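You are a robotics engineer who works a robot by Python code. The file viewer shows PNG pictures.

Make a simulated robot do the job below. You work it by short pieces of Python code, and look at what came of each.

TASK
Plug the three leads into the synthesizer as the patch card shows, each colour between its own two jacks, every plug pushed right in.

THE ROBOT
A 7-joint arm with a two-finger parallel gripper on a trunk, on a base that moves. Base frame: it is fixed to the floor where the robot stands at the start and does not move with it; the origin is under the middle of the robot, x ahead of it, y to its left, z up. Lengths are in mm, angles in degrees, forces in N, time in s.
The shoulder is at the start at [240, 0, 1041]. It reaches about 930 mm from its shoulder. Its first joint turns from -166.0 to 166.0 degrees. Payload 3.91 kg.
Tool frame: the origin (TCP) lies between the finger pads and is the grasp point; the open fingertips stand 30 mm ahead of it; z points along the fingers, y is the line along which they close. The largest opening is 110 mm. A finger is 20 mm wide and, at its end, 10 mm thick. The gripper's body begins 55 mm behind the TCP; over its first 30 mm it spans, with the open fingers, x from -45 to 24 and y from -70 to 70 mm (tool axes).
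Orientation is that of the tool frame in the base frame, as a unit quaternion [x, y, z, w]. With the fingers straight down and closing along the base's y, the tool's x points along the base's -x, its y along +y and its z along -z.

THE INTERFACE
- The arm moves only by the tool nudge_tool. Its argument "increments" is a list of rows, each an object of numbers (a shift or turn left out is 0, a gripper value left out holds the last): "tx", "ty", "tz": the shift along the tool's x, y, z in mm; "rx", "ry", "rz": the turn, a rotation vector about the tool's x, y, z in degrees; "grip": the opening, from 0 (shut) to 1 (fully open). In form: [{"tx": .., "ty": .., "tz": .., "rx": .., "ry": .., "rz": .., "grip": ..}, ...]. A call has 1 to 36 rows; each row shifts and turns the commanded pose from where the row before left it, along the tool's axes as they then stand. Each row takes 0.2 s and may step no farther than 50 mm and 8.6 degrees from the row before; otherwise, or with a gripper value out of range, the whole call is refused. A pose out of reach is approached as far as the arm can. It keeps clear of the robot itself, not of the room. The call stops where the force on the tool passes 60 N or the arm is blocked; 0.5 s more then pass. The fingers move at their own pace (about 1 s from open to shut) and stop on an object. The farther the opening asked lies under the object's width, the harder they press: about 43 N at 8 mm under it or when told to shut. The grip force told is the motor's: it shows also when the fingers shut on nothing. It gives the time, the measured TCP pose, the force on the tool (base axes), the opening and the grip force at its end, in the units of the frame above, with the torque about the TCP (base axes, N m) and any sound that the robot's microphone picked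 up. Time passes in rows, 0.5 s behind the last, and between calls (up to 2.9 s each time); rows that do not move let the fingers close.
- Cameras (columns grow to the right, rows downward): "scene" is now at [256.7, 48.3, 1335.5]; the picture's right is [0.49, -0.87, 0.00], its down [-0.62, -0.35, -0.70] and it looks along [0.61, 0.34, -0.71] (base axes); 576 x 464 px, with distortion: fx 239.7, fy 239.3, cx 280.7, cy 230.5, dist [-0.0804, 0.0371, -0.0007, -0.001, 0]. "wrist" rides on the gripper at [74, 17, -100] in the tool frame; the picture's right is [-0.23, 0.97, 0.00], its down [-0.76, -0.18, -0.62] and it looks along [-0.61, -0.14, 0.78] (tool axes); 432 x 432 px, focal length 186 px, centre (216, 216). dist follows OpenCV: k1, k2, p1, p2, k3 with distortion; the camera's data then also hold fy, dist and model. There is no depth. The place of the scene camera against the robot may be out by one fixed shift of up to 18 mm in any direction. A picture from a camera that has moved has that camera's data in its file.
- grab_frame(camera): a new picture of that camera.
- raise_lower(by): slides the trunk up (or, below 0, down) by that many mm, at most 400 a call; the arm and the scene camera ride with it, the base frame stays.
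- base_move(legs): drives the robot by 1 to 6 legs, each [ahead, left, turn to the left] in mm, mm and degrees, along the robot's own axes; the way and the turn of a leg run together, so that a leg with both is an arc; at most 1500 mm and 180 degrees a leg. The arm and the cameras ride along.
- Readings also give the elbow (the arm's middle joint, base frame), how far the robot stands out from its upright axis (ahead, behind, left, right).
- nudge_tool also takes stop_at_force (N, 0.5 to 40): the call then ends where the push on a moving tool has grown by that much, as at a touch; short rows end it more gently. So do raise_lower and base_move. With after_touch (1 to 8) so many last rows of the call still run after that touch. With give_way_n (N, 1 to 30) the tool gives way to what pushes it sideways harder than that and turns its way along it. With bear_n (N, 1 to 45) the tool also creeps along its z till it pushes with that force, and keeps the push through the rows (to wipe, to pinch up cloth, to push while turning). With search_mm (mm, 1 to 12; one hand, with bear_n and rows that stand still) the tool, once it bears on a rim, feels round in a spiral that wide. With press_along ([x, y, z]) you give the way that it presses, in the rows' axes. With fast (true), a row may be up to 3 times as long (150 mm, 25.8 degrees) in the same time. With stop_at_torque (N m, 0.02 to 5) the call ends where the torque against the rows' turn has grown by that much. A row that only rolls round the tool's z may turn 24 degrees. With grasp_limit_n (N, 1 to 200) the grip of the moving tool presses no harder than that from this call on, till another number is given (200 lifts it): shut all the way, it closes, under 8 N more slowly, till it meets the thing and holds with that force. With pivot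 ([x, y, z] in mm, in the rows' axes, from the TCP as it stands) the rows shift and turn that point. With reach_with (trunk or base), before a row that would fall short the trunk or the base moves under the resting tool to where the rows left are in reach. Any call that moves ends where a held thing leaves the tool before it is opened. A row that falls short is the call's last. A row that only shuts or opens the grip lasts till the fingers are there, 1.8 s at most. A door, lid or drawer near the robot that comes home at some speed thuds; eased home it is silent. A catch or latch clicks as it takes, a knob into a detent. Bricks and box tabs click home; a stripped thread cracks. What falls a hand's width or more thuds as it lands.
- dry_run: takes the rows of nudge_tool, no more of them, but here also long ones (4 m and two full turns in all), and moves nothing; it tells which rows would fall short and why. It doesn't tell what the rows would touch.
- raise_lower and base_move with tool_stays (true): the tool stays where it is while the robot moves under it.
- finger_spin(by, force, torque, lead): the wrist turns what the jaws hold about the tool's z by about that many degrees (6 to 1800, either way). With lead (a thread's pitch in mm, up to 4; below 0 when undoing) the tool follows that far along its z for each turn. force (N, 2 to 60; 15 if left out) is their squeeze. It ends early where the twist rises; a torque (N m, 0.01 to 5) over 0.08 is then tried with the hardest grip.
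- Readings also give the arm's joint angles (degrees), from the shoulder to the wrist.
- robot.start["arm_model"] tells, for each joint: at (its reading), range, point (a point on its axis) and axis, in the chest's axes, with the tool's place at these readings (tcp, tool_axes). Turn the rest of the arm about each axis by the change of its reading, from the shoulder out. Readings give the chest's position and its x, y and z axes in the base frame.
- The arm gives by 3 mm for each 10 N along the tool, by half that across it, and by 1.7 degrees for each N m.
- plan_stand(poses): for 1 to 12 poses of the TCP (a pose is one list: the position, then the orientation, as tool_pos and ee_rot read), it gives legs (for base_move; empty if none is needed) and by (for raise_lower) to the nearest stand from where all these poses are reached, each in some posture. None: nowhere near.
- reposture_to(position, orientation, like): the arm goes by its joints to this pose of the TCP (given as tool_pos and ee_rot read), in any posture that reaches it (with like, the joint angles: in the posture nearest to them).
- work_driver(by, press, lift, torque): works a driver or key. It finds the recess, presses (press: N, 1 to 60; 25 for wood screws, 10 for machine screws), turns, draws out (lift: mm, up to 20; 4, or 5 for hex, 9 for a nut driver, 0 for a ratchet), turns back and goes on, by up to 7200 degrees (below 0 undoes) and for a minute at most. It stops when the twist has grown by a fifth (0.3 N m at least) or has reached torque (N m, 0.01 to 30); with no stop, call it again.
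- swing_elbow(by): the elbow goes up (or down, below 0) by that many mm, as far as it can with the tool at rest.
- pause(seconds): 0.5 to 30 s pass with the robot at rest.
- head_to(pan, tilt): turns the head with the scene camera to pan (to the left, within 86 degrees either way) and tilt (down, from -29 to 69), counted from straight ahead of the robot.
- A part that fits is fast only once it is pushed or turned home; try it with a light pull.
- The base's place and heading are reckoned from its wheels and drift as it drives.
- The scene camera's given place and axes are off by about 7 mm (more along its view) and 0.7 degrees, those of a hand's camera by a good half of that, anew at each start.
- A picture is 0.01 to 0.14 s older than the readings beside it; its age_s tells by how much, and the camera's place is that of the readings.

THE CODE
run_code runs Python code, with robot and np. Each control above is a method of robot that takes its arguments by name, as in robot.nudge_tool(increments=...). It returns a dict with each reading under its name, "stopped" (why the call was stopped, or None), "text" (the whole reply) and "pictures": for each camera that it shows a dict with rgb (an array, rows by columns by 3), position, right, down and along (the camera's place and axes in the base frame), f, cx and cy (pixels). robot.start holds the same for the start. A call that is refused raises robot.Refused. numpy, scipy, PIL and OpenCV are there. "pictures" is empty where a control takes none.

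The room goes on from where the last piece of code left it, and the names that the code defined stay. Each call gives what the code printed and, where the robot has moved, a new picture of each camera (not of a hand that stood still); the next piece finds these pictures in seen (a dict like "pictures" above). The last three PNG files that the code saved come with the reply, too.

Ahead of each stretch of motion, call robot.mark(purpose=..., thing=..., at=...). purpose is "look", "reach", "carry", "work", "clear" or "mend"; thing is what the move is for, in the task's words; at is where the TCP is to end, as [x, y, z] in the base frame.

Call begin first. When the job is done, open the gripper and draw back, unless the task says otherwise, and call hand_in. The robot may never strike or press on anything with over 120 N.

Request:
begin()

```text
The code runs in /workdir/runs/start0.
time: 0.0
tool_pos: [553.9, -28.0, 1117.4]
ee_rot: [0.0, 1.0, 0.0, 0.0]
wrist_force: [0.1, -0.3, -0.5]
wrist_torque: [0.01, 0.0, 0.02]
grip_width: 110.0
gripper_force: 0.1
joint angles: [-64.6, 113.4, 54.2, 119.7, 50.6, 105.6, 111.6]
elbow: [402.9, 277.3, 1205.6]
trunk travel left (down, up): [-556.0, 127.0]
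robot x, y, heading: [-2.8, -1.7, -0.1]
stands out: [602.0, 340.0, 344.0, 340.0]
chest position: [140.6, 1.0, 1041.2]
chest axes: [[1.0, 0.0, 0.0], [0.0, 1.0, 0.0], [0.0, 0.0, 1.0]]
head pan, tilt: [29.1, 45.5]
at 0 s; pictures: scene, wrist
```

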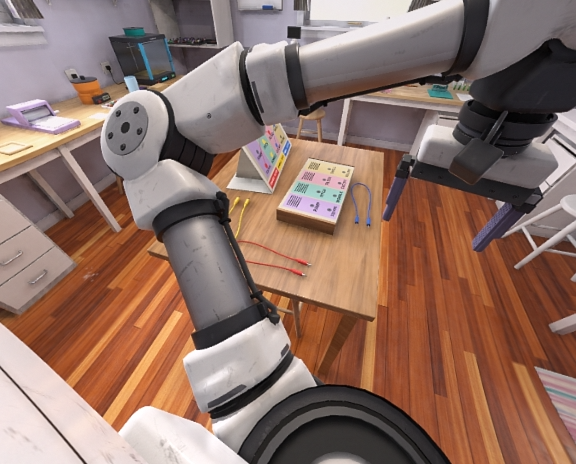

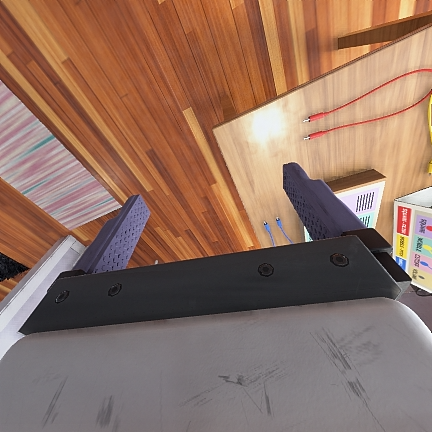

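```python
import cv2, json
from PIL import Image
s=robot.start
for k,v in s.items():
    if k not in('pictures',): print(k, v)
for c,p in s['pictures'].items():
    print(c,{k:(v if k!='rgb' else v.shape) for k,v in p.items()})
def up(im,box,sc,name):
    x0,y0,x1,y1=box
    a=cv2.resize(im[y0:y1,x0:x1],None,fx=sc,fy=sc,interpolation=cv2.INTER_CUBIC)
    Image.fromarray(a).save(name)
up(s['pictures']['scene']['rgb'],(200,110,400,330),5,'a.png')
up(s['pictures']['wrist']['rgb'],(232,40,432,300),4,'b.png')
```

```text
stopped None
text time: 0.0
tool_pos: [553.9, -28.0, 1117.4]
ee_rot: [0.0, 1.0, 0.0, 0.0]
wrist_force: [0.1, -0.3, -0.5]
wrist_torque: [0.01, 0.0, 0.02]
grip_width: 110.0
gripper_force: 0.1
joint angles: [-64.6, 113.4, 54.2, 119.7, 50.6, 105.6, 111.6]
elbow: [402.9, 277.3, 1205.6]
trunk travel left (down, up): [-556.0, 127.0]
robot x, y, heading: [-2.8, -1.7, -0.1]
stands out: [602.0, 340.0, 344.0, 340.0]
chest position: [140.6, 1.0, 1041.2]
chest axes: [[1.0, 0.0, 0.0], [0.0, 1.0, 0.0], [0.0, 0.0, 1.0]]
head pan, tilt: [29.1, 45.5]
time 0.0
tool_pos [553.9, -28.0, 1117.4]
ee_rot [0.0, 1.0, 0.0, 0.0]
wrist_force [0.1, -0.3, -0.5]
wrist_torque [0.01, 0.0, 0.02]
grip_width 110.0
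gripper_force 0.1
joint angles [-64.6, 113.4, 54.2, 119.7, 50.6, 105.6, 111.6]
elbow [402.9, 277.3, 1205.6]
trunk travel left (down, up) [-556.0, 127.0]
robot x, y, heading [-2.8, -1.7, -0.1]
stands out [602.0, 340.0, 344.0, 340.0]
chest position [140.6, 1.0, 1041.2]
chest axes [[1.0, 0.0, 0.0], [0.0, 1.0, 0.0], [0.0, 0.0, 1.0]]
head pan, tilt [29.1, 45.5]
arm_model {'at': [-64.62, 113.41, 54.18, 119.73, 50.6, 105.64, 111.6], 'range': [[-164.0, 164.0], [-66.0, 124.0], [-147.0, 147.0], [2.0, 147.0], [-164.0, 164.0], [-115.0, 115.0], [-172.0, 172.0]], 'point': [[100.0, 0.0, 100.0], [100.0, 0.0, 0.0], [142.5, 89.5, 42.9], [263.9, 278.8, 162.0], [327.9, 191.3, 214.6], [414.7, -27.9, 280.5], [414.7, -27.9, 210.5]], 'axis': [[0.0, 0.0, -1.0], [0.9035, -0.4287, 0.0], [0.3934, 0.8291, 0.3973], [0.6669, 0.0401, -0.7441], [0.3544, -0.8954, 0.2694], [0.9298, 0.3681, 0.0001], [0.0, 0.0003, -1.0]], 'slides': [False, False, False, False, False, False, False], 'tcp': [414.7, -27.8, 75.5], 'tool_axes': [[-1.0, 0.0001, 0.0], [0.0001, 1.0, 0.0003], [0.0, 0.0003, -1.0]]}
scene {'position': array([ 256.7,   48.3, 1335.5]), 'right': array([ 0.4858, -0.8741,  0.    ]), 'down': array([-0.6234, -0.3465, -0.7009]), 'along': array([ 0.6126,  0.3405, -0.7133]), 'f': 239.7, 'cx': 280.7, 'cy': 230.5, 'fy': 239.3, 'dist': array([-0.0804,  0.0371, -0.0007, -0.001 ,  0.    ]), 'model': 'radial', 'age_s': 0.123, 'rgb': (464, 576, 3)}
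wrist {'position': array([ 480.7,  -12.3, 1217. ]), 'right': array([ 2.272e-01,  9.738e-01, -1.000e-04]), 'down': array([ 0.7619, -0.1777,  0.6229]), 'along': array([ 0.6066, -0.1415, -0.7823]), 'f': 186.3, 'cx': 216.0, 'cy': 216.0, 'age_s': 0.096, 'rgb': (432, 432, 3)}
at 0 s; pictures: a.png, b.png
```

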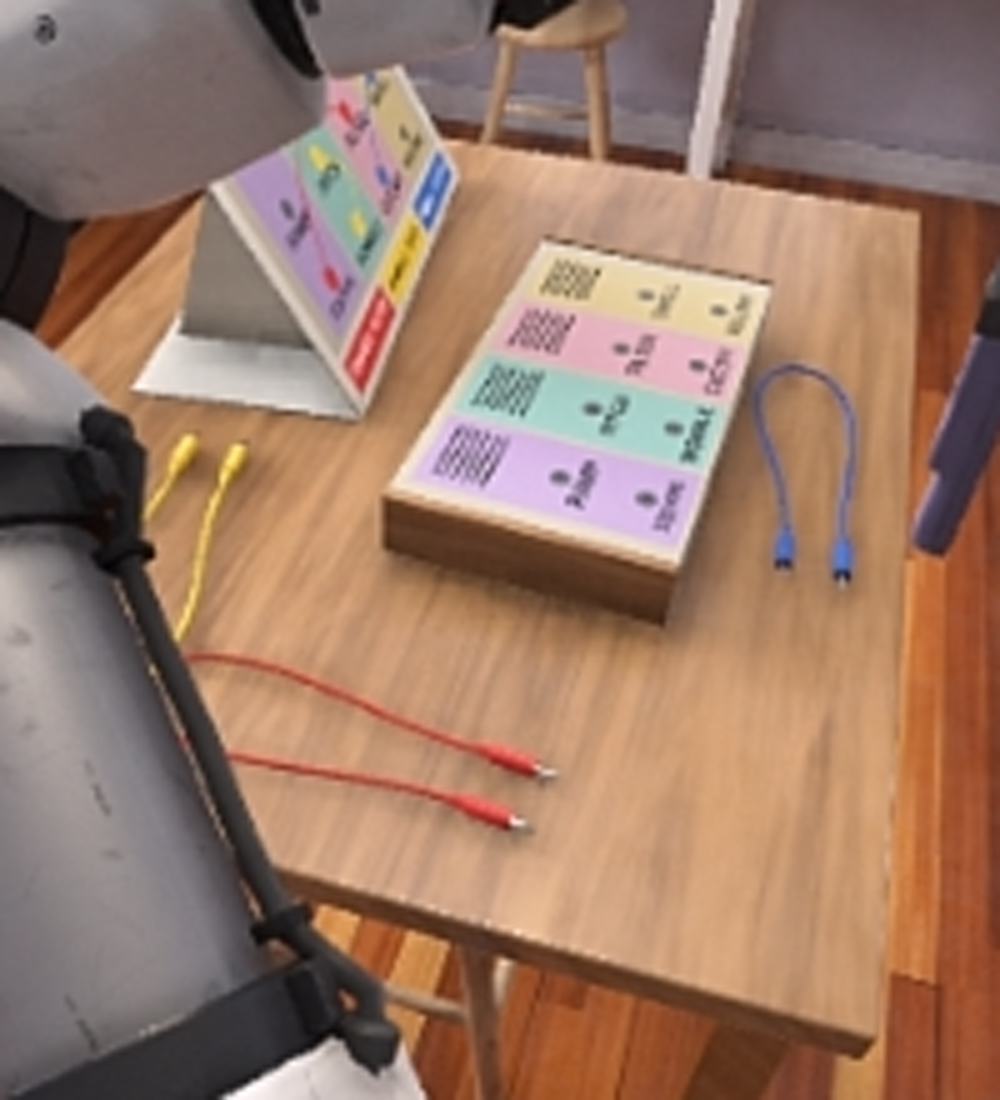

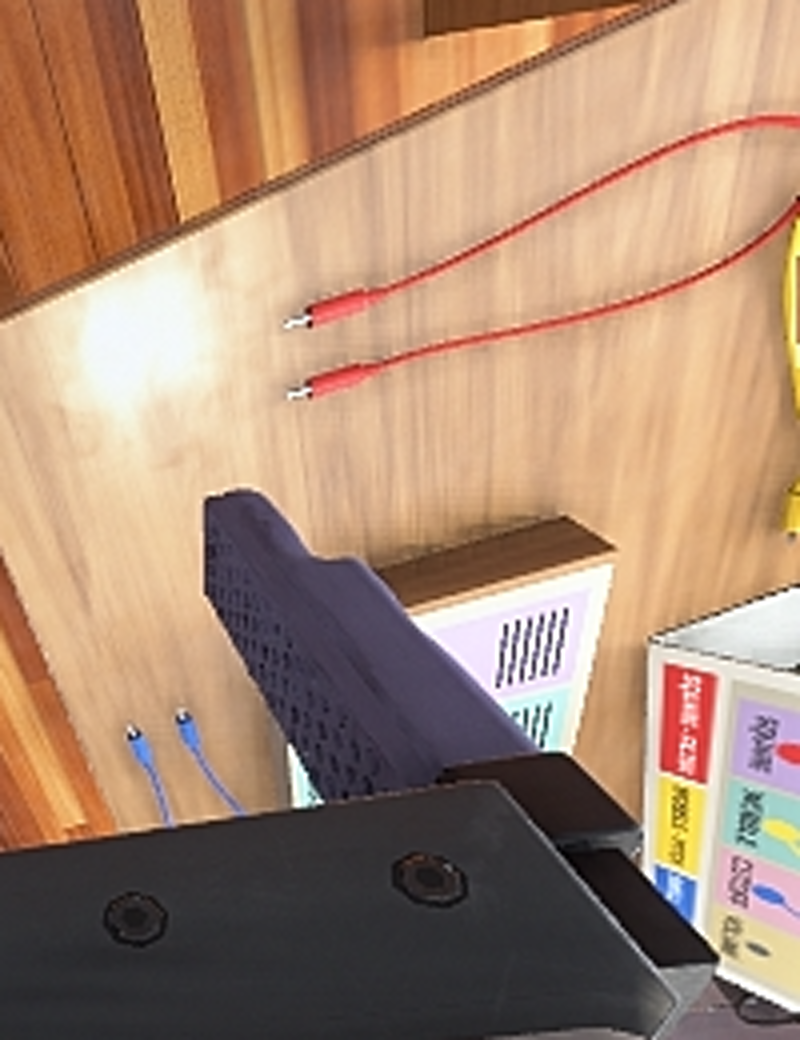

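```python
from scipy.spatial.transform import Rotation as Rot
def ray(p,u,v):
    if 'dist' in p:
        K=np.array([[p['f'],0,p['cx']],[0,p['fy'],p['cy']],[0,0,1]])
        x,y=cv2.undistortPointsIter(np.array([[[u,v]]],float),K,np.array(p['dist']),None,None,(3,100,1e-9))[0,0]
    else:
        x=(u-p['cx'])/p['f']; y=(v-p['cy'])/p['f']
    d=x*np.array(p['right'])+y*np.array(p['down'])+np.array(p['along'])
    return np.array(p['position'],float),d/np.linalg.norm(d)
def onz(p,u,v,z):
    o,d=ray(p,u,v); return o+d*(z-o[2])/d[2]
def proj(p,P):
    P=np.atleast_2d(np.array(P,float))-p['position']
    c=np.stack([P@p['right'],P@p['down'],P@p['along']],1)
    if 'dist' in p:
        K=np.array([[p['f'],0,p['cx']],[0,p['fy'],p['cy']],[0,0,1]])
        return cv2.projectPoints(c,np.zeros(3),np.zeros(3),K,np.array(p['dist']))[0][:,0].squeeze()
    return (c[:,:2]/c[:,2:]*p['f']+[p['cx'],p['cy']]).squeeze()
def tri(rs):
    A=np.zeros((3,3));b=np.zeros(3)
    for o,d in rs:
        M=np.eye(3)-np.outer(d,d);A+=M;b+=M@o
    X=np.linalg.solve(A,b)
    return X,[round(float(np.linalg.norm(np.cross(X-o,d))),1) for o,d in rs]
np.set_printoptions(precision=1,suppress=True)
S0=s['pictures']['scene'];W0=s['pictures']['wrist']
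sa=lambda x,y:(200+(x+.5)/5-.5,110+(y+.5)/5-.5)
wb=lambda x,y:(232+(x+.5)/4-.5,40+(y+.5)/4-.5)
for n,a,b in [('red tip1',sa(555,775),wb(288,397)),('red tip2',sa(530,826),wb(284,326)),('corner',sa(873,1040),(213,129)),('blue1',sa(783,562),wb(184,718)),('blue2',sa(843,573),wb(134,734)),('synth top corner',sa(385,490),wb(617,549)),('card corner',sa(360,417),wb(648,638))]:
    print(n,tri([ray(S0,*a),ray(W0,*b)]))
```

```text
red tip1 (array([658.2, 166.1, 767. ]), [9.9, 9.9])
red tip2 (array([618.1, 162.5, 768.2]), [10.9, 10.9])
corner (array([582.3, -36.2, 781.3]), [6.4, 6.4])
blue1 (array([888.6,  99.9, 774.6]), [11.7, 11.7])
blue2 (array([881.2,  59.4, 790.1]), [11.9, 11.9])
synth top corner (array([787.7, 355.8, 804.5]), [12.2, 12.2])
card corner (array([923.5, 458.8, 740. ]), [12.1, 12.1])
at 0 s; pictures: none, as the robot has not moved
```

```python
def ortho(p,z,x0,x1,y0,y1,sc=1.0):
    # image: up = +x, left = +y
    xs=np.arange(x1,x0,-1/sc);ys=np.arange(y1,y0,-1/sc)
    X,Y=np.meshgrid(xs,ys,indexing='ij')
    P=np.stack([X.ravel(),Y.ravel(),np.full(X.size,z)],1)
    uv=proj(p,P).reshape(X.shape+(2,)).astype(np.float32)
    bad=((P-p['position'])@p['along']).reshape(X.shape)<1
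    uv[bad]=-5
    return cv2.remap(p['rgb'],uv[...,0],uv[...,1],cv2.INTER_CUBIC)
def grid(im,x0,x1,y0,y1,sc,st):
    im=im.copy()
    for x in np.arange(np.ceil(x0/st)*st,x1,st):
        r=int((x1-x)*sc);cv2.line(im,(0,r),(12,r),(255,255,255),1);cv2.putText(im,str(int(x)),(14,r+4),0,.4,(255,255,255),1)
        for y in np.arange(np.ceil(y0/st)*st,y1,st):
            cv2.circle(im,(int((y1-y)*sc),r),1,(255,255,255),-1)
    for y in np.arange(np.ceil(y0/st)*st,y1,st):
        c=int((y1-y)*sc);cv2.line(im,(c,0),(c,12),(255,255,255),1);cv2.putText(im,str(int(y)),(c-12,24),0,.4,(255,255,255),1)
    return im
Image.fromarray(grid(ortho(S0,760,400,1700,-300,1000,.8),400,1700,-300,1000,.8,100)).save('a.png')
Image.fromarray(grid(ortho(S0,0,-200,3200,-1700,1700,.3),-200,3200,-1700,1700,.3,200)).save('b.png')
Image.fromarray(grid(ortho(W0,0,-1200,2200,-1700,1700,.3),-1200,2200,-1700,1700,.3,200)).save('c.png')
```

```text
at 0 s; pictures: a.png, b.png, c.png
```

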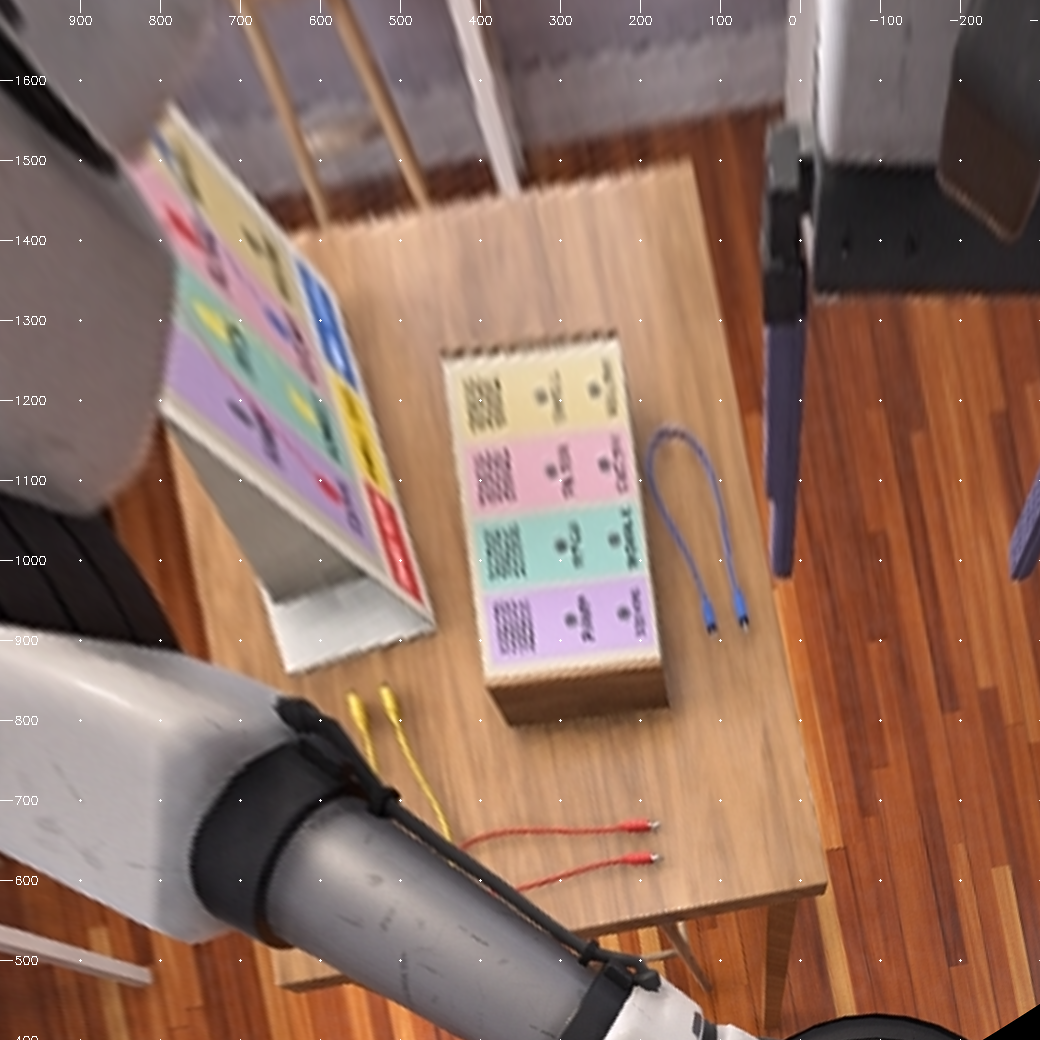

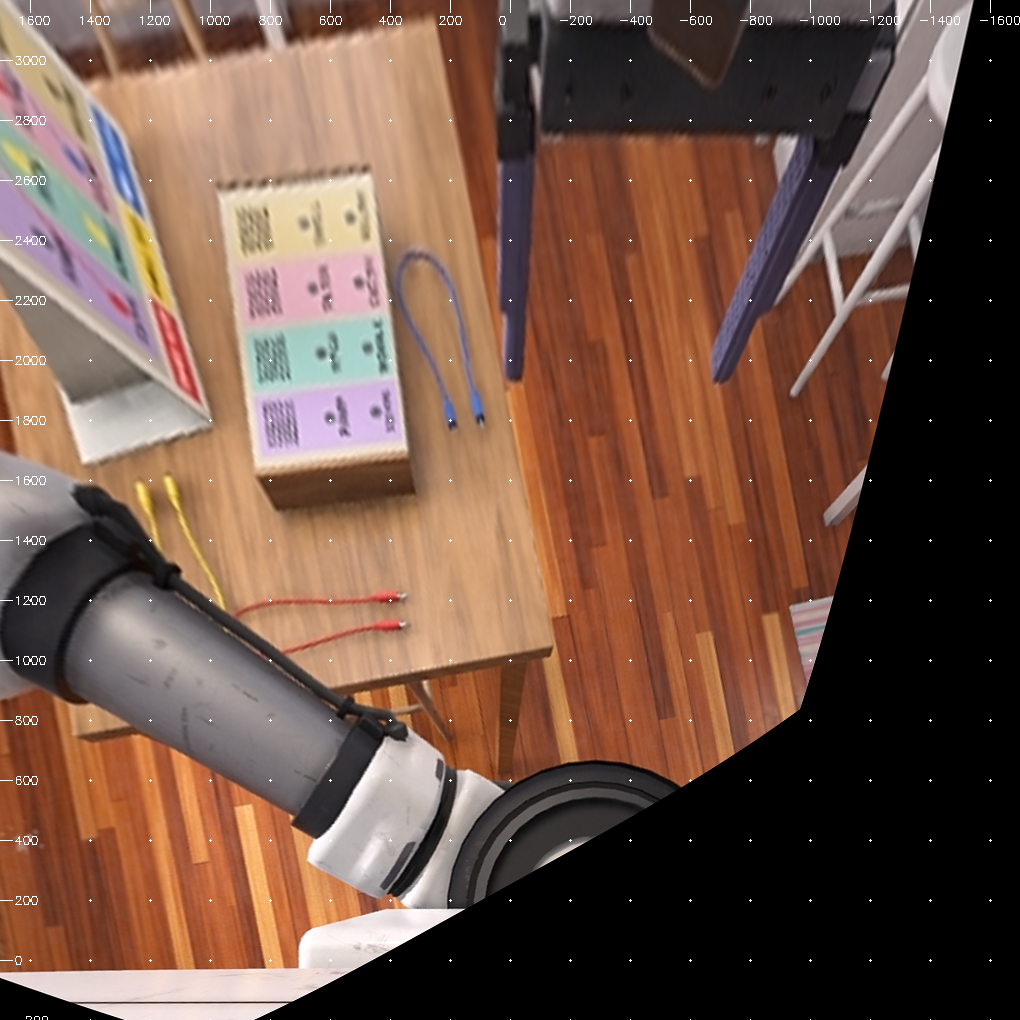

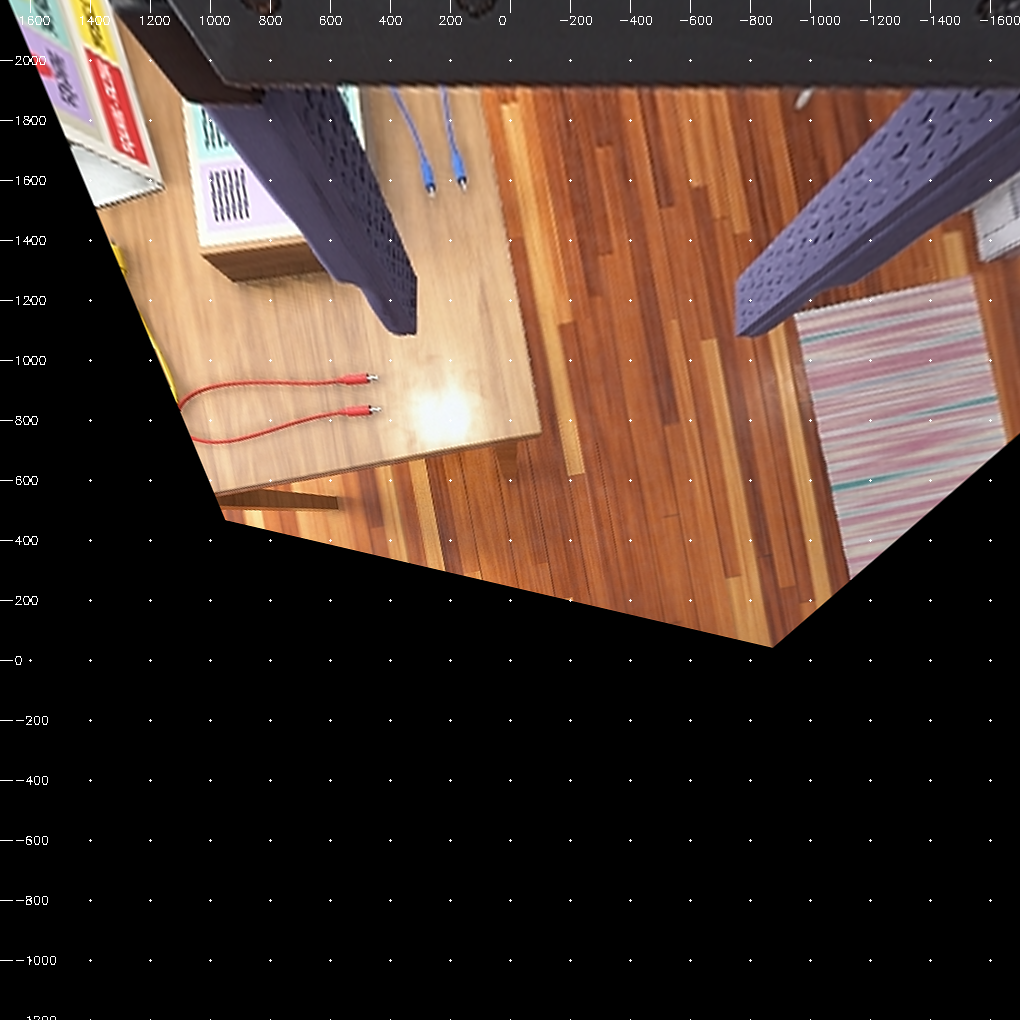

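```python
from scipy.optimize import least_squares
AM=s['arm_model'];q0=np.array(AM['at']);QR=np.array(AM['range']);PT=np.array(AM['point']);AX=np.array(AM['axis']);AX/=np.linalg.norm(AX,axis=1)[:,None]
def rodr(a,t):
    K=np.array([[0,-a[2],a[1]],[a[2],0,-a[0]],[-a[1],a[0],0]]);return np.eye(3)+np.sin(t)*K+(1-np.cos(t))*K@K
def fk(q):
    R=np.eye(3);t=np.zeros(3);pts=[]
    for i in range(7):
        pts.append(R@PT[i]+t)
        Ri=rodr(AX[i],np.radians(q[i]-q0[i]))
        t=R@(PT[i]-Ri@PT[i])+t;R=R@Ri
    return R@np.array(AM['tcp'])+t,R@np.array(AM['tool_axes']).T,np.array(pts)
def ik(P,R,qi,w=0.02):
    def f(q):
        p,r,_=fk(q)
        return np.r_[p-P,Rot.from_matrix(r@R.T).as_rotvec()*300,w*(q-qi)]
    r=least_squares(f,np.clip(qi,QR[:,0]+1,QR[:,1]-1),bounds=(QR[:,0],QR[:,1]),max_nfev=40)
    return r.x,np.linalg.norm(r.fun[:6])
unit=lambda v:np.array(v,float)/np.linalg.norm(v)
Z=np.array([0,0,1.])
def Rpick(a,th):
    a=unit([a[0],a[1],0]);t=np.radians(th)
    z=np.sin(t)*a-np.cos(t)*Z;x=np.cos(t)*a+np.sin(t)*Z
    return np.stack([x,np.cross(z,x),z],1)
def Rins(n,h,th):
    # n panel normal (up), h: side on which the hand stands
    n=unit(n);h=unit(np.array(h)-n*(np.array(h)@n));t=np.radians(th)
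    z=-np.sin(t)*n-np.cos(t)*h;x=-np.cos(t)*n+np.sin(t)*h
    return np.stack([x,np.cross(z,x),z],1)
an=np.radians(10.4);U=np.array([np.cos(an),np.sin(an),0]);V=np.cross(Z,U);O=np.array([592,-32,0.])
uv=lambda P:np.array([(P-O)@U,(P-O)@V,P[2]])
for n,px,z in [('r1',(510,760),765),('r2',(485,810),765),('b1',(785,545),765),('b2',(843,553),765),('y1',(233,462),765),('y2',(183,453),765),('SQ',(646,497),805),('WO',(674,429),805),('CU',(699,365),805),('PI',(593,409),815),('FI',(622,349),815),('SW',(646,296),815),('fl',(666,622),760),('bl',(384,547),760),('card',(360,417),760)]:
    print(n,uv(onz(S0,*sa(*px),z)))
# side profile of the synth
for b,t in [((666,622),(678,570)),((384,547),(384,492))]:
    B=onz(S0,*sa(*b),760);print(tri([ray(S0,*sa(*t)),(B,Z)]))
up(S0['rgb'],(370,130,560,270),5,'a.png')
up(W0['rgb'],(60,140,400,290),3,'b.png')
```

```text
r1 [112.9 218.7 765. ]
r2 [ 73.8 222.9 765. ]
b1 [357.7  83.2 765. ]
b2 [362.7  42.9 765. ]
y1 [317.6 491.3 765. ]
y2 [315.5 532.3 765. ]
SQ [328.9 183.5 805. ]
WO [411.7 178.1 805. ]
CU [500.4 173.3 805. ]
PI [402.5 237.7 815. ]
FI [487. 233. 815.]
SW [571.1 229.5 815. ]
fl [260.4 150.7 760. ]
bl [269.6 353.1 760. ]
card [407.7 422.  760. ]
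(array([821. , 163.2, 808.2]), [0.1, 0.1])
(array([793.6, 363.7, 810.7]), [0.3, 0.3])
at 0 s; pictures: a.png, b.png
```

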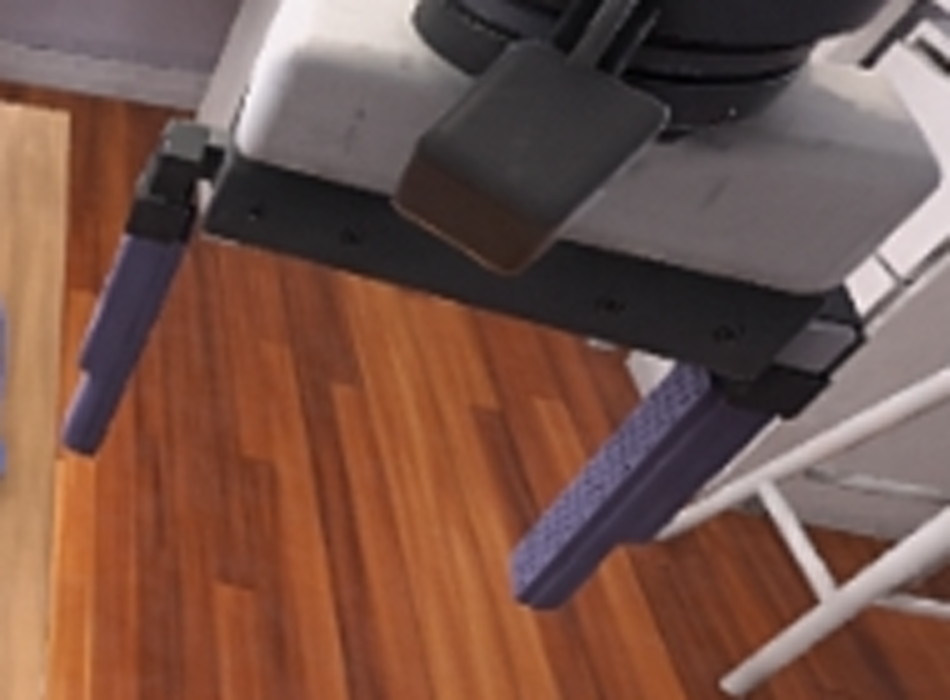

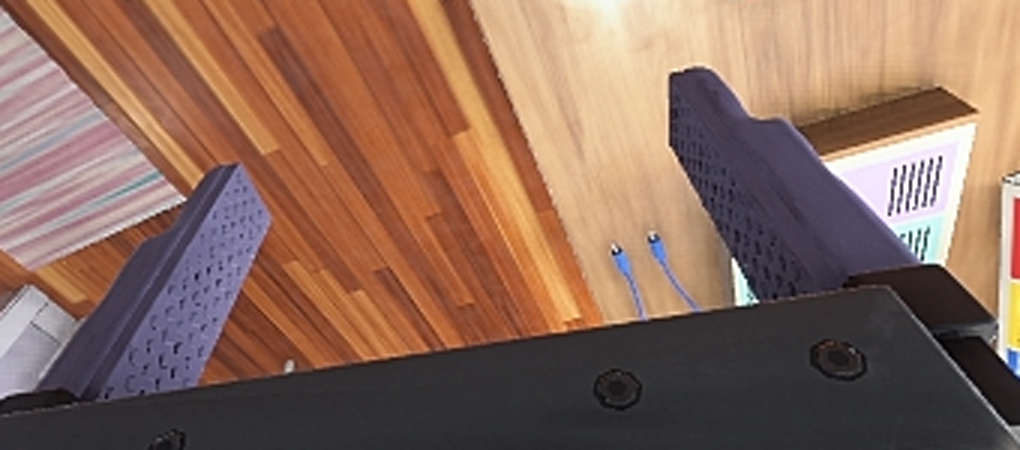

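```python
from scipy.spatial.transform import Slerp
Wd=lambda u,v,z:O+u*U+v*V+z*Z
TH=50
def tcp(G,R): return G-R@np.array([-7,0,27.])
Ri=Rins(Z,-V,TH)
seq=[('red',Wd(90,222,765),Rpick([0,-1],TH)),('FI',Wd(487,233,830),Ri),('SQ',Wd(329,183,830),Ri),('yel',Wd(315,532,765),Rpick(U+.1*V,TH)),('PI',Wd(402,237,830),Ri),('blue',Wd(362,43,765),Rpick(-U,TH)),('SW',Wd(571,229,830),Ri),('CU',Wd(500,173,830),Ri)]
def test(u,v,hd,zc,verb=False):
    Rb=rodr(Z,np.radians(hd));C=Wd(u,v,zc)+Rb@[142,0,0]
    q=q0.copy();p,r,_=fk(q);out=[]
    for n,G,R in seq:
        P=Rb.T@(tcp(G,R)-C);Rr=Rb.T@R
        sl=Slerp([0,1],Rot.from_matrix([r,Rr]))
        for t in (.33,.66,1):
            q,e=ik(p+(P-p)*t,sl(t).as_matrix(),q)
        p,r=P,Rr
        m=np.minimum(q-QR[:,0],QR[:,1]-q)
        out.append(f"{n}:{e:.0f}/{m.min():.0f}j{m.argmin()+1}")
        if verb: print(n,q,fk(q)[2][3]+[0,0,zc])
    print(u,v,hd,zc,*out)
for a in [(150,-420,100,1041),(150,-420,100,1140),(100,-400,80,1100),(0,-400,70,1100),(-100,-380,60,1100),(250,-400,100,1100),(400,-400,100,1100),(-250,-300,50,1100),(-380,-50,20,1100),(-380,100,10,1100)]:
    test(*a)
```

```text
150 -420 100 1041 red:0/0j6 FI:0/20j6 SQ:0/0j4 yel:0/36j4 PI:0/16j4 blue:0/0j6 SW:0/21j6 CU:0/15j6
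150 -420 100 1140 red:0/1j6 FI:0/16j6 SQ:0/6j4 yel:3/9j4 PI:0/17j5 blue:0/0j6 SW:0/18j6 CU:0/11j6
100 -400 80 1100 red:0/0j6 FI:0/15j6 SQ:5/0j4 yel:0/29j4 PI:0/14j4 blue:0/0j6 SW:0/16j6 CU:0/9j6
0 -400 70 1100 red:0/0j6 FI:0/19j6 SQ:0/8j4 yel:5/9j4 PI:0/21j6 blue:0/0j6 SW:0/22j6 CU:0/15j6
-100 -380 60 1100 red:0/0j6 FI:0/22j6 SQ:0/17j4 yel:12/9j4 PI:0/23j6 blue:0/0j6 SW:0/28j6 CU:0/21j6
250 -400 100 1100 red:0/0j6 FI:0/12j6 SQ:45/0j4 yel:0/35j4 PI:0/5j4 blue:0/2j6 SW:0/12j6 CU:0/7j6
400 -400 100 1100 red:40/0j7 FI:3/0j4 SQ:47/0j4 yel:16/9j4 PI:12/0j4 blue:0/5j4 SW:0/5j4 CU:45/0j4
-250 -300 50 1100 red:0/6j6 FI:0/26j6 SQ:0/18j6 yel:0/27j4 PI:0/22j6 blue:0/0j6 SW:0/26j3 CU:0/22j2
-380 -50 20 1100 red:0/21j6 FI:0/25j6 SQ:0/17j6 yel:0/61j2 PI:0/20j6 blue:0/0j6 SW:0/5j3 CU:0/4j3
-380 100 10 1100 red:0/29j4 FI:0/22j6 SQ:0/15j6 yel:0/50j3 PI:0/17j6 blue:0/0j6 SW:0/13j3 CU:0/14j3
at 0 s; pictures: none, as the robot has not moved
```

```python
full=seq
seq=full[:5]
for a in [(-330,-200,35,1041),(-330,-200,50,1041),(-370,-120,30,1041),(-370,-120,45,1041),(-390,-50,30,1041),(-390,50,20,1041),(-370,-120,45,1100),(-330,-200,50,1100),(-330,-200,50,1150)]: test(*a)
test(-370,-120,45,1041,True)
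seq=full[5:]
for a in [(500,-600,100,1041),(600,-600,100,1041),(700,-550,120,1041),(400,-600,100,1041),(300,-550,90,1041),(600,-600,110,1100)]: test(*a)
```

```text
-330 -200 35 1041 red:0/8j6 FI:0/25j6 SQ:0/17j6 yel:0/51j4 PI:0/21j6
-330 -200 50 1041 red:0/15j6 FI:0/24j2 SQ:0/17j2 yel:0/54j2 PI:0/21j2
-370 -120 30 1041 red:0/15j6 FI:0/24j6 SQ:0/17j6 yel:0/54j2 PI:0/20j2
-370 -120 45 1041 red:0/23j6 FI:0/24j2 SQ:0/15j2 yel:0/52j2 PI:0/20j2
-390 -50 30 1041 red:0/24j6 FI:0/23j6 SQ:0/15j2 yel:0/52j2 PI:0/19j6
-390 50 20 1041 red:0/28j4 FI:0/21j6 SQ:0/14j2 yel:0/50j2 PI:0/17j6
-370 -120 45 1100 red:0/25j6 FI:0/26j6 SQ:0/19j6 yel:0/58j2 PI:0/22j6
-330 -200 50 1100 red:0/18j6 FI:0/27j6 SQ:0/19j6 yel:0/60j4 PI:0/22j6
-330 -200 50 1150 red:0/20j6 FI:0/29j6 SQ:0/20j6 yel:0/53j4 PI:0/23j6
red [-71.4  80.7 101.  105.8  52.9  91.7 101.7] [245.8 324.6 976. ]
FI [  3.  100.2 116.   58.9 103.7  90.9  63.3] [ 454.8  -50.6 1089.8]
SQ [-13.5 109.1 112.1 103.5 100.4  96.4  37.5] [ 442.5   48.8 1146.6]
yel [-63.6  72.3  87.   79.   91.8  41.5  21.2] [284.1 292.2 933.4]
PI [-10.9 104.1 111.9  85.2 105.5  94.5  51.5] [ 452.2   34.4 1115.9]
-370 -120 45 1041 red:0/23j6 FI:0/24j2 SQ:0/15j2 yel:0/52j2 PI:0/20j2
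500 -600 100 1041 blue:70/0j7 SW:0/23j2 CU:0/19j4
600 -600 100 1041 blue:95/0j3 SW:0/21j2 CU:0/18j2
700 -550 120 1041 blue:85/0j3 SW:0/23j4 CU:0/16j4
400 -600 100 1041 blue:57/0j7 SW:0/17j2 CU:0/14j2
300 -550 90 1041 blue:20/0j7 SW:0/29j6 CU:0/17j4
600 -600 110 1100 blue:75/0j3 SW:0/20j2 CU:0/17j2
at 0 s; pictures: none, as the robot has not moved
```

```python
QM=QR.mean(1);QH=(QR[:,1]-QR[:,0])/2
def ikm(P,R,qi):
    def f(q):
        p,r,_=fk(q)
        return np.r_[p-P,Rot.from_matrix(r@R.T).as_rotvec()*300,0.001*np.maximum(0,40-(QH-abs(q-QM)))**2,0.001*(q-qi)]
    r=least_squares(f,np.clip(qi,QR[:,0]+1,QR[:,1]-1),bounds=(QR[:,0],QR[:,1]),max_nfev=150)
    return r.x,np.linalg.norm(r.fun[:6])
def tb(u,v,hd,zc):
    Rb=rodr(Z,np.radians(hd));C=Wd(u,v,zc)+Rb@[142,0,0]
    n,G,R=full[5]
    q,e=ikm(Rb.T@(tcp(G,R)-C),Rb.T@R,q0)
    print(u,v,hd,zc,round(e),q,(QH-abs(q-QM)).min().round(),fk(q)[2][3])
for a in [(-330,-200,45,1100),(-250,-300,50,1100),(-200,-340,50,1150),(-100,-390,60,1100),(0,-420,70,1100),(150,-480,80,1100),(300,-550,90,1100),(300,-550,70,1100),(450,-550,100,1100)]: tb(*a)
```

```text
-330 -200 45 1100 0 [  8.1  86.7 125.3  41.7  55.6 114.1 169.7] 1.0 [450.6 -79.  -40.9]
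-250 -300 50 1100 0 [ -4.   91.3 124.9  62.1  60.2 109.2 168.1] 4.0 [461.5  -3.8 -12.1]
-200 -340 50 1150 0 [-12.4  86.9 124.7  67.6  68.1 105.8 168.6] 3.0 [456.3  48.5 -39.5]
-100 -390 60 1100 0 [-14.6  96.1 124.9  87.6  66.4 103.7 164.2] 8.0 [455.7  62.9  18.1]
0 -420 70 1100 0 [-13.9  97.9 125.3  99.9  69.5 101.1 161.1] 11.0 [455.8  58.1  29.6]
150 -480 80 1100 0 [-21.3 100.1 126.8 112.4  79.4 100.2 164.2] 8.0 [444.  103.7  42.2]
300 -550 90 1100 13 [-25.9 104.2 131.4 117.2  90.   97.  172. ] 0.0 [430.6 131.2  65.6]
300 -550 70 1100 37 [-44.  114.7 147.  120.7  92.5  80.6 172. ] 0.0 [357.5 221.9 123.7]
450 -550 100 1100 23 [-19.  115.5 147.  125.9  95.5  80.5 172. ] 0.0 [425.5  91.7 128.4]
at 0 s; pictures: none, as the robot has not moved
```

```python
def tb(u,v,hd,zc,verb=False):
    Rb=rodr(Z,np.radians(hd));C=Wd(u,v,zc)+Rb@[142,0,0];out=[]
    for n,G,R in full:
        q,e=ikm(Rb.T@(tcp(G,R)-C),Rb.T@R,q0);m=QH-abs(q-QM)
        out.append(f"{n}:{e:.0f}/{m.min():.0f}j{m.argmin()+1}")
        if verb: print(n,q,fk(q)[2][3])
    print(u,v,hd,zc,*out)
for a in [(-100,-390,60,1100),(0,-420,70,1100),(0,-400,70,1160),(-100,-390,60,1160),(-100,-390,60,1041),(80,-420,80,1160)]: tb(*a)
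tb(-60,-390,65,1140,True)
```

```text
-100 -390 60 1100 red:0/12j6 FI:0/29j6 SQ:0/18j4 yel:20/9j4 PI:0/28j6 blue:0/8j7 SW:0/31j6 CU:0/26j6
0 -420 70 1100 red:0/10j6 FI:0/29j6 SQ:0/10j4 yel:21/9j4 PI:0/26j4 blue:0/11j7 SW:0/29j6 CU:0/25j6
0 -400 70 1160 red:0/13j6 FI:0/31j5 SQ:0/12j4 yel:19/9j4 PI:0/26j5 blue:0/13j7 SW:0/32j6 CU:0/27j6
-100 -390 60 1160 red:0/13j6 FI:0/33j6 SQ:0/21j4 yel:35/9j4 PI:0/30j5 blue:0/7j7 SW:0/34j6 CU:0/29j6
-100 -390 60 1041 red:0/10j6 FI:0/25j6 SQ:0/16j4 yel:10/9j4 PI:0/25j6 blue:0/8j7 SW:0/27j6 CU:0/23j6
80 -420 80 1160 red:0/11j7 FI:0/29j5 SQ:0/8j4 yel:21/9j4 PI:0/22j4 blue:0/15j7 SW:0/31j6 CU:0/27j6
red [-61.9  88.8 125.1  71.2  54.7 101.1 153.9] [294.6 303.6 -27.9]
FI [-27.2  92.8 112.8 102.1 129.4  84.6  60.4] [435.3 135.7   4.1]
SQ [-47.3  96.9 118.3 131.5 137.6  88.2  50.5] [366.8 242.8  26.7]
yel [-35.5  70.   63.   11.3  67.9  66.8  91.2] [ 398.2  174.  -107.9]
PI [-40.   94.1 114.2 115.3 133.9  84.7  59.1] [396.6 206.8  11.3]
blue [-11.3  91.9 126.2  90.3  70.1 100.9 161.2] [459.1  42.6  -8.8]
SW [-14.6  91.1 111.7  85.8 125.7  83.2  64.3] [456.8  59.1  -6.1]
CU [-21.2  95.2 114.8 106.  125.8  87.7  51.9] [447.2 100.   17.8]
-60 -390 65 1140 red:0/14j6 FI:0/30j6 SQ:0/15j4 yel:17/9j4 PI:0/30j2 blue:0/11j7 SW:0/32j6 CU:0/27j6
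at 0 s; pictures: none, as the robot has not moved
```

```python
robot.mark(purpose='reach',thing='red lead',at=[662,155,1117])
r=robot.base_move(legs=[[155,-303,45]])
print(r['text'])
r=robot.head_to(pan=0,tilt=45)
print(r['text'])
```

```text
time: 3.0
tool_pos: [675.2, 147.8, 1117.1]
ee_rot: [-0.369, 0.929, 0.0, 0.0]
wrist_force: [0.2, -0.9, 0.9]
wrist_torque: [0.02, -0.02, 0.01]
grip_width: 110.0
gripper_force: 0.1
joint angles: [-64.6, 113.4, 54.2, 119.7, 50.6, 105.6, 111.6]
elbow: [351.4, 269.3, 1205.0]
trunk travel left (down, up): [-556.0, 127.0]
robot x, y, heading: [248.9, -212.0, 43.2]
stands out: [602.0, 340.0, 344.0, 340.0]
chest position: [353.4, -116.5, 1041.2]
chest axes: [[0.7277, 0.6859, 0.0002], [-0.6859, 0.7277, -0.0001], [-0.0002, 0.0, 1.0]]
head pan, tilt: [29.1, 45.5]
time: 4.3
tool_pos: [675.6, 147.8, 1117.0]
ee_rot: [-0.369, 0.929, 0.0, 0.0]
wrist_force: [-0.4, -0.9, -0.6]
wrist_torque: [-0.02, 0.02, 0.0]
grip_width: 110.0
gripper_force: 0.1
joint angles: [-64.6, 113.4, 54.2, 119.7, 50.6, 105.6, 111.6]
elbow: [351.4, 269.3, 1205.0]
trunk travel left (down, up): [-556.0, 127.0]
robot x, y, heading: [249.2, -212.1, 43.2]
stands out: [602.0, 340.0, 344.0, 340.0]
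chest position: [353.8, -116.6, 1041.2]
chest axes: [[0.7275, 0.6861, 0.0], [-0.6861, 0.7275, 0.0], [0.0, 0.0, 1.0]]
head pan, tilt: [0.1, 44.9]
at 4 s; pictures: scene, wrist
```

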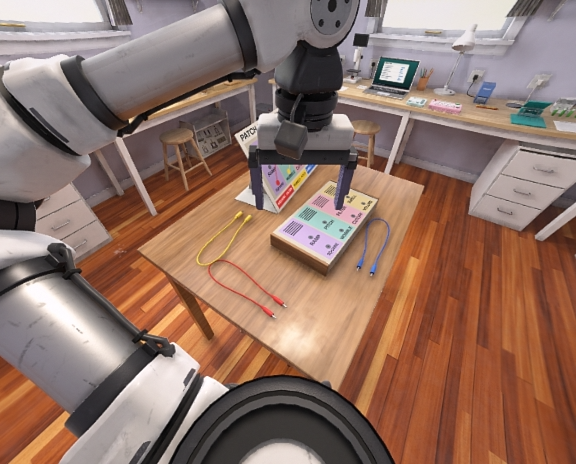

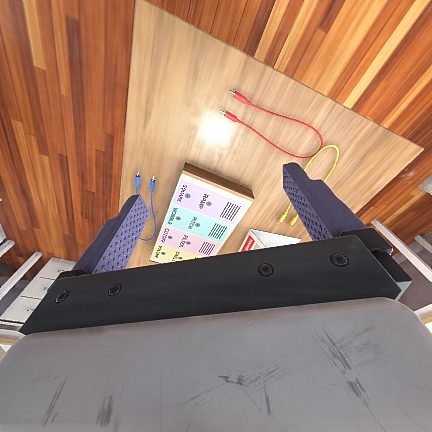

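```python
def snap(cam,n=4):
    ims=[]
    for i in range(n):
        g=robot.grab_frame(camera=cam);p=g['pictures'][cam];ims.append(p['rgb'].astype(float))
    p=dict(p);p['rgb']=np.clip(np.mean(ims,0)+.5,0,255).astype(np.uint8);p['g']={k:v for k,v in g.items() if k!='pictures'}
    p['sd']=np.std(ims,0).mean()
    return p
S1=snap('scene');W1=snap('wrist')
print(W1['g'],W1['sd'],S1['sd'])
np.set_printoptions(precision=4)
print({k:v for k,v in W1.items() if k not in('rgb','g')})
np.set_printoptions(precision=1)
up(S1['rgb'],(180,140,400,330),5,'a.png')
up(W1['rgb'],(120,70,350,280),5,'b.png')
```

```text
{'stopped': None, 'text': 'taken', 'taken': ''} 4.373119965162562 0.602154870513171
{'position': array([ 609.5,  109.9, 1216.6]), 'right': array([-0.5024,  0.8647, -0.0006]), 'down': array([0.6766, 0.3936, 0.6224]), 'along': array([ 0.5384,  0.3123, -0.7827]), 'f': 186.3, 'cx': 216.0, 'cy': 216.0, 'age_s': 0.113, 'sd': np.float64(4.373119965162562)}
at 4 s; pictures: a.png, b.png
```

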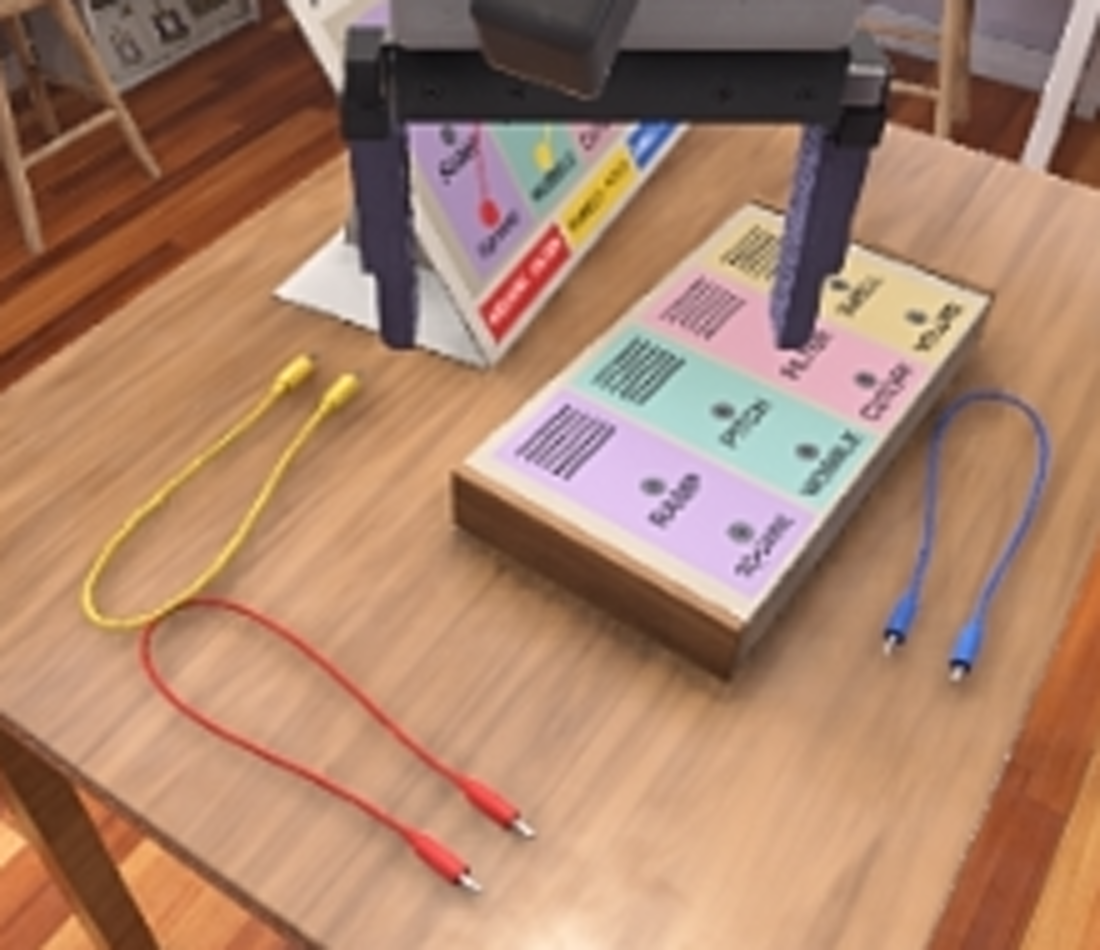

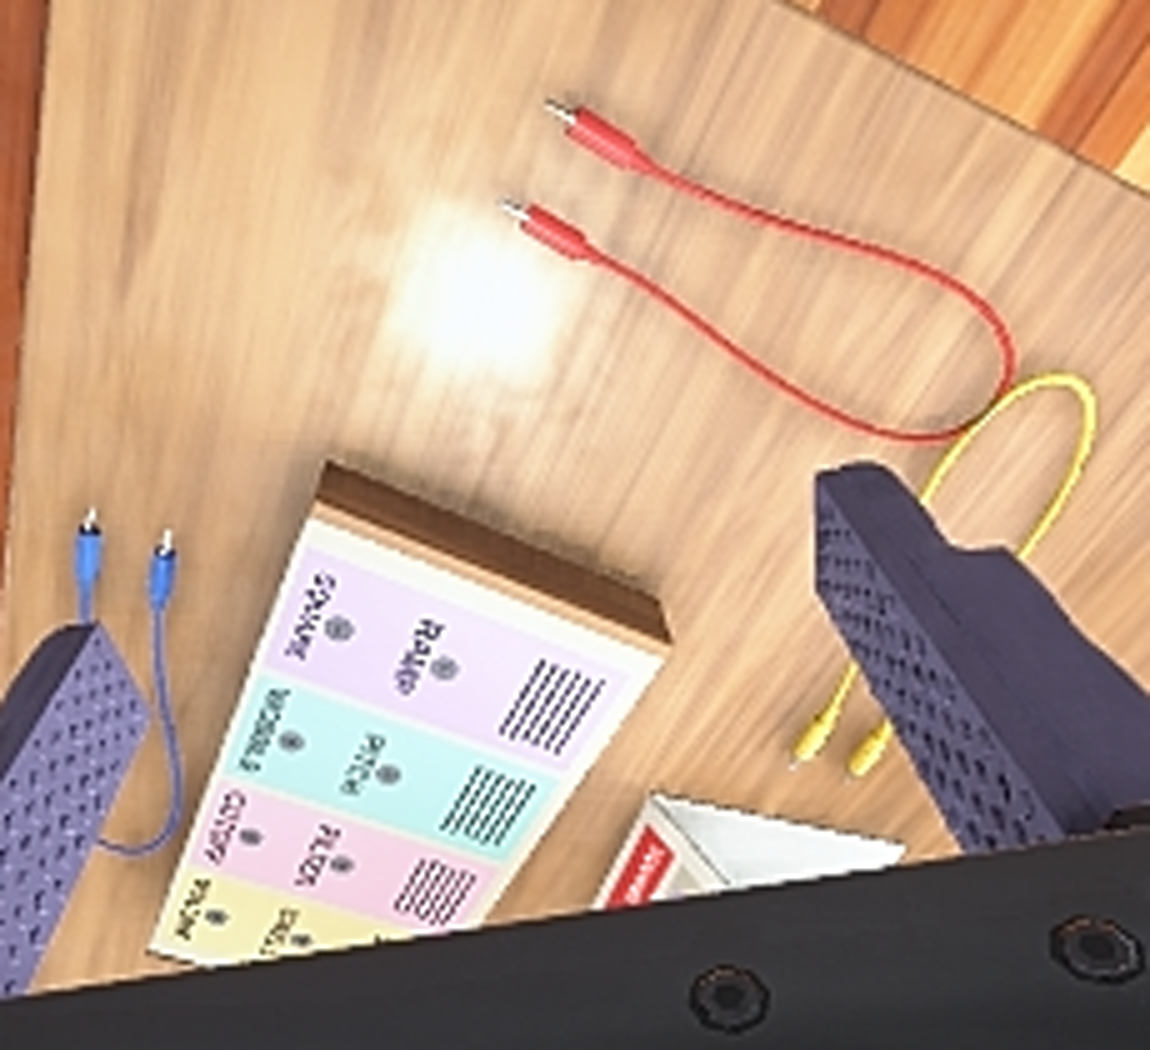

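```python
def M(x0,y0,sc): return lambda x,y:(x0+(x+.5)/sc-.5,y0+(y+.5)/sc-.5)
s1=M(180,140,5);w1=M(120,70,5)
D={'r1front':(sa(537,770),wb(309,389),s1(514,820),w1(528,216)),
'r2front':(sa(510,821),wb(309,317),s1(461,875),w1(577,120)),
'b1front':(sa(783,562),wb(184,718),s1(894,636),w1(164,552)),
'b2front':(sa(843,573),wb(134,734),s1(961,665),w1(89,529)),
'bl top':(sa(385,492),wb(617,549),s1(451,472),w1(672,644)),
'card':(sa(360,417),wb(648,638),s1(490,367),w1(652,793))}
for n,(a,b,c,d) in D.items():
    print(n,'WW',tri([ray(W0,*b),ray(W1,*d)]),'SS',tri([ray(S0,*a),ray(S1,*c)]),'SW',tri([ray(S1,*c),ray(W1,*d)]))
Image.fromarray(grid(ortho(W1,755,500,1200,0,650,1.5),500,1200,0,650,1.5,50)).save('a.png')
```

```text
r1front WW (array([662.4, 170.9, 749.2]), [6.3, 6.3]) SS (array([684.3, 191.3, 735.5]), [2.3, 2.3]) SW (array([658.4, 162.2, 803.8]), [2.9, 2.9])
r2front WW (array([622.3, 169.9, 745. ]), [5.6, 5.6]) SS (array([641. , 189.1, 737.3]), [2.3, 2.3]) SW (array([622.3, 162.2, 798.8]), [3.3, 3.3])
b1front WW (array([884.8,  85.6, 776.7]), [7.2, 7.2]) SS (array([939.4, 107.7, 735.9]), [6.7, 6.7]) SW (array([864.4,  83.5, 821.5]), [1.3, 1.3])
b2front WW (array([892.9,  47.6, 775.4]), [6.5, 6.5]) SS (array([944.6,  65.2, 740.4]), [6.9, 6.9]) SW (array([874.5,  48.5, 817. ]), [2.4, 2.4])
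bl top WW (array([786.7, 339.9, 799.4]), [9.4, 9.4]) SS (array([819.2, 375. , 782.2]), [4.5, 4.5]) SW (array([756.7, 297.3, 876.4]), [5.7, 5.7])
card WW (array([907.4, 426.1, 752.8]), [10.9, 10.9]) SS (array([975.4, 490.8, 705.3]), [4.0, 4.0]) SW (array([825.8, 335.6, 885.1]), [5.1, 5.1])
at 4 s; pictures: a.png
```

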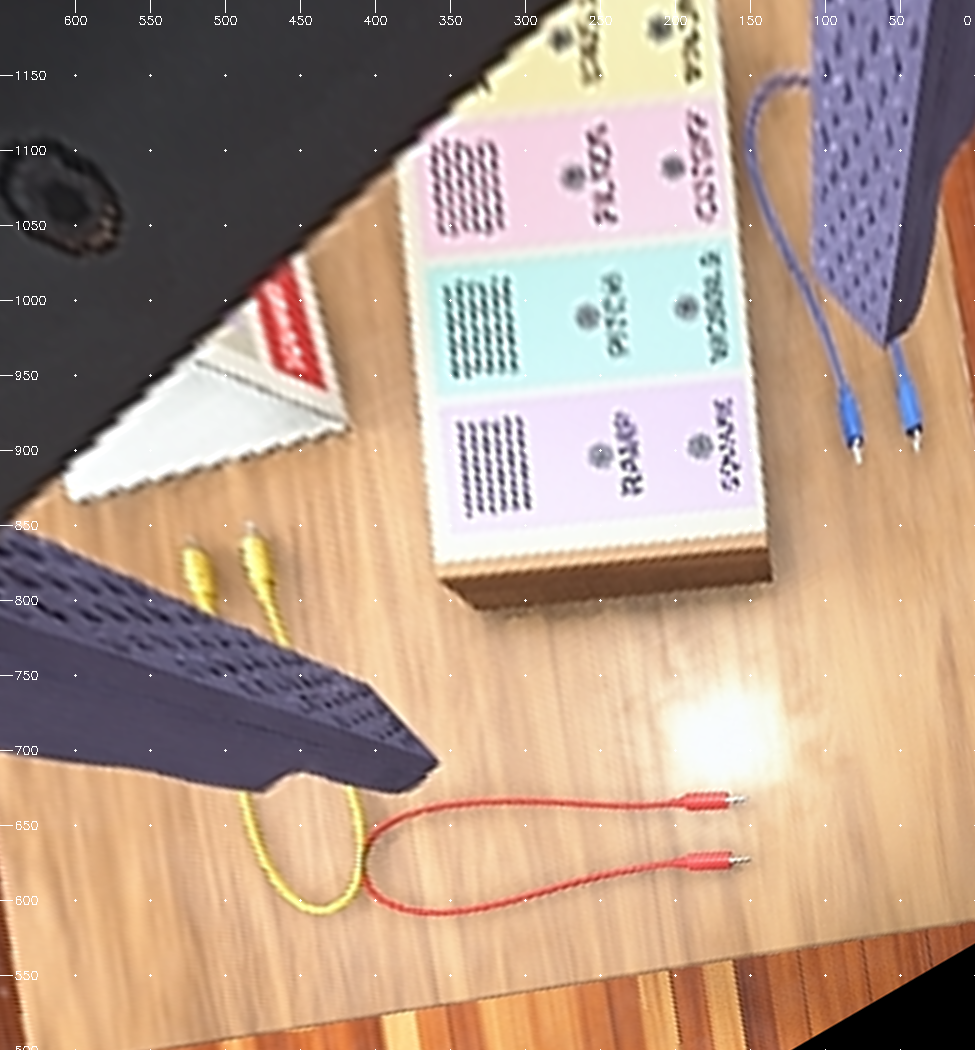

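```python
def Rq(q): return Rot.from_quat(q).as_matrix()
def Rc(p): return np.stack([p['right'],p['down'],p['along']],1)
last=r
np.set_printoptions(precision=4)
for p,rr in((W0,s),(W1,r)):
    R=Rq(rr['ee_rot']);print(R.T@(p['position']-rr['tool_pos']));print(R.T@Rc(p))
np.set_printoptions(precision=1)
R=Rq(s['ee_rot']);TC=R.T@(W0['position']-s['tool_pos']);RC=R.T@Rc(W0)
CT=dict(position=TC,right=RC[:,0],down=RC[:,1],along=RC[:,2],f=186.3,cx=216.,cy=216.)
def crop(p,box,sc,pts=(),col=(0,255,0),ticks=True):
    im=p['rgb'] if isinstance(p,dict) else p
    x0,y0,x1,y1=[int(b) for b in box]
    pad=300;imp=np.pad(im,((pad,pad),(pad,pad),(0,0)))
    a=cv2.resize(imp[y0+pad:y1+pad,x0+pad:x1+pad],None,fx=sc,fy=sc,interpolation=cv2.INTER_CUBIC)
    for u,v in np.reshape(pts,(-1,2)):
        cv2.circle(a,(int(round((u-x0+.5)*sc-.5)),int(round((v-y0+.5)*sc-.5))),2,col,-1)
    return a
def save(a,n='a.png'): Image.fromarray(a).save(n)
W1=snap('wrist',8)
fc=[(x,y,30) for x in(-10,10) for y in(-55,55,-65,65)]
print(proj(CT,fc))
save(np.hstack([crop(W1,(110,180,160,230),12,proj(CT,fc)),crop(W1,(270,150,320,200),12,proj(CT,fc))]))
```

```text
[ 73.2  15.7 -99.6]
[[-0.2272 -0.7619 -0.6066]
 [ 0.9738 -0.1777 -0.1415]
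 [ 0.0001 -0.6229  0.7823]]
[ 74.0902  17.7837 -99.6   ]
[[-0.2278 -0.7623 -0.6059]
 [ 0.9738 -0.1779 -0.1422]
 [ 0.0006 -0.6224  0.7827]]
[[158.5 210.5]
 [288.8 185. ]
 [147.9 212.6]
 [302.1 182.4]
 [148.2 191.1]
 [289.1 161.1]
 [136.8 193.5]
 [303.5 158. ]]
at 4 s; pictures: a.png
```

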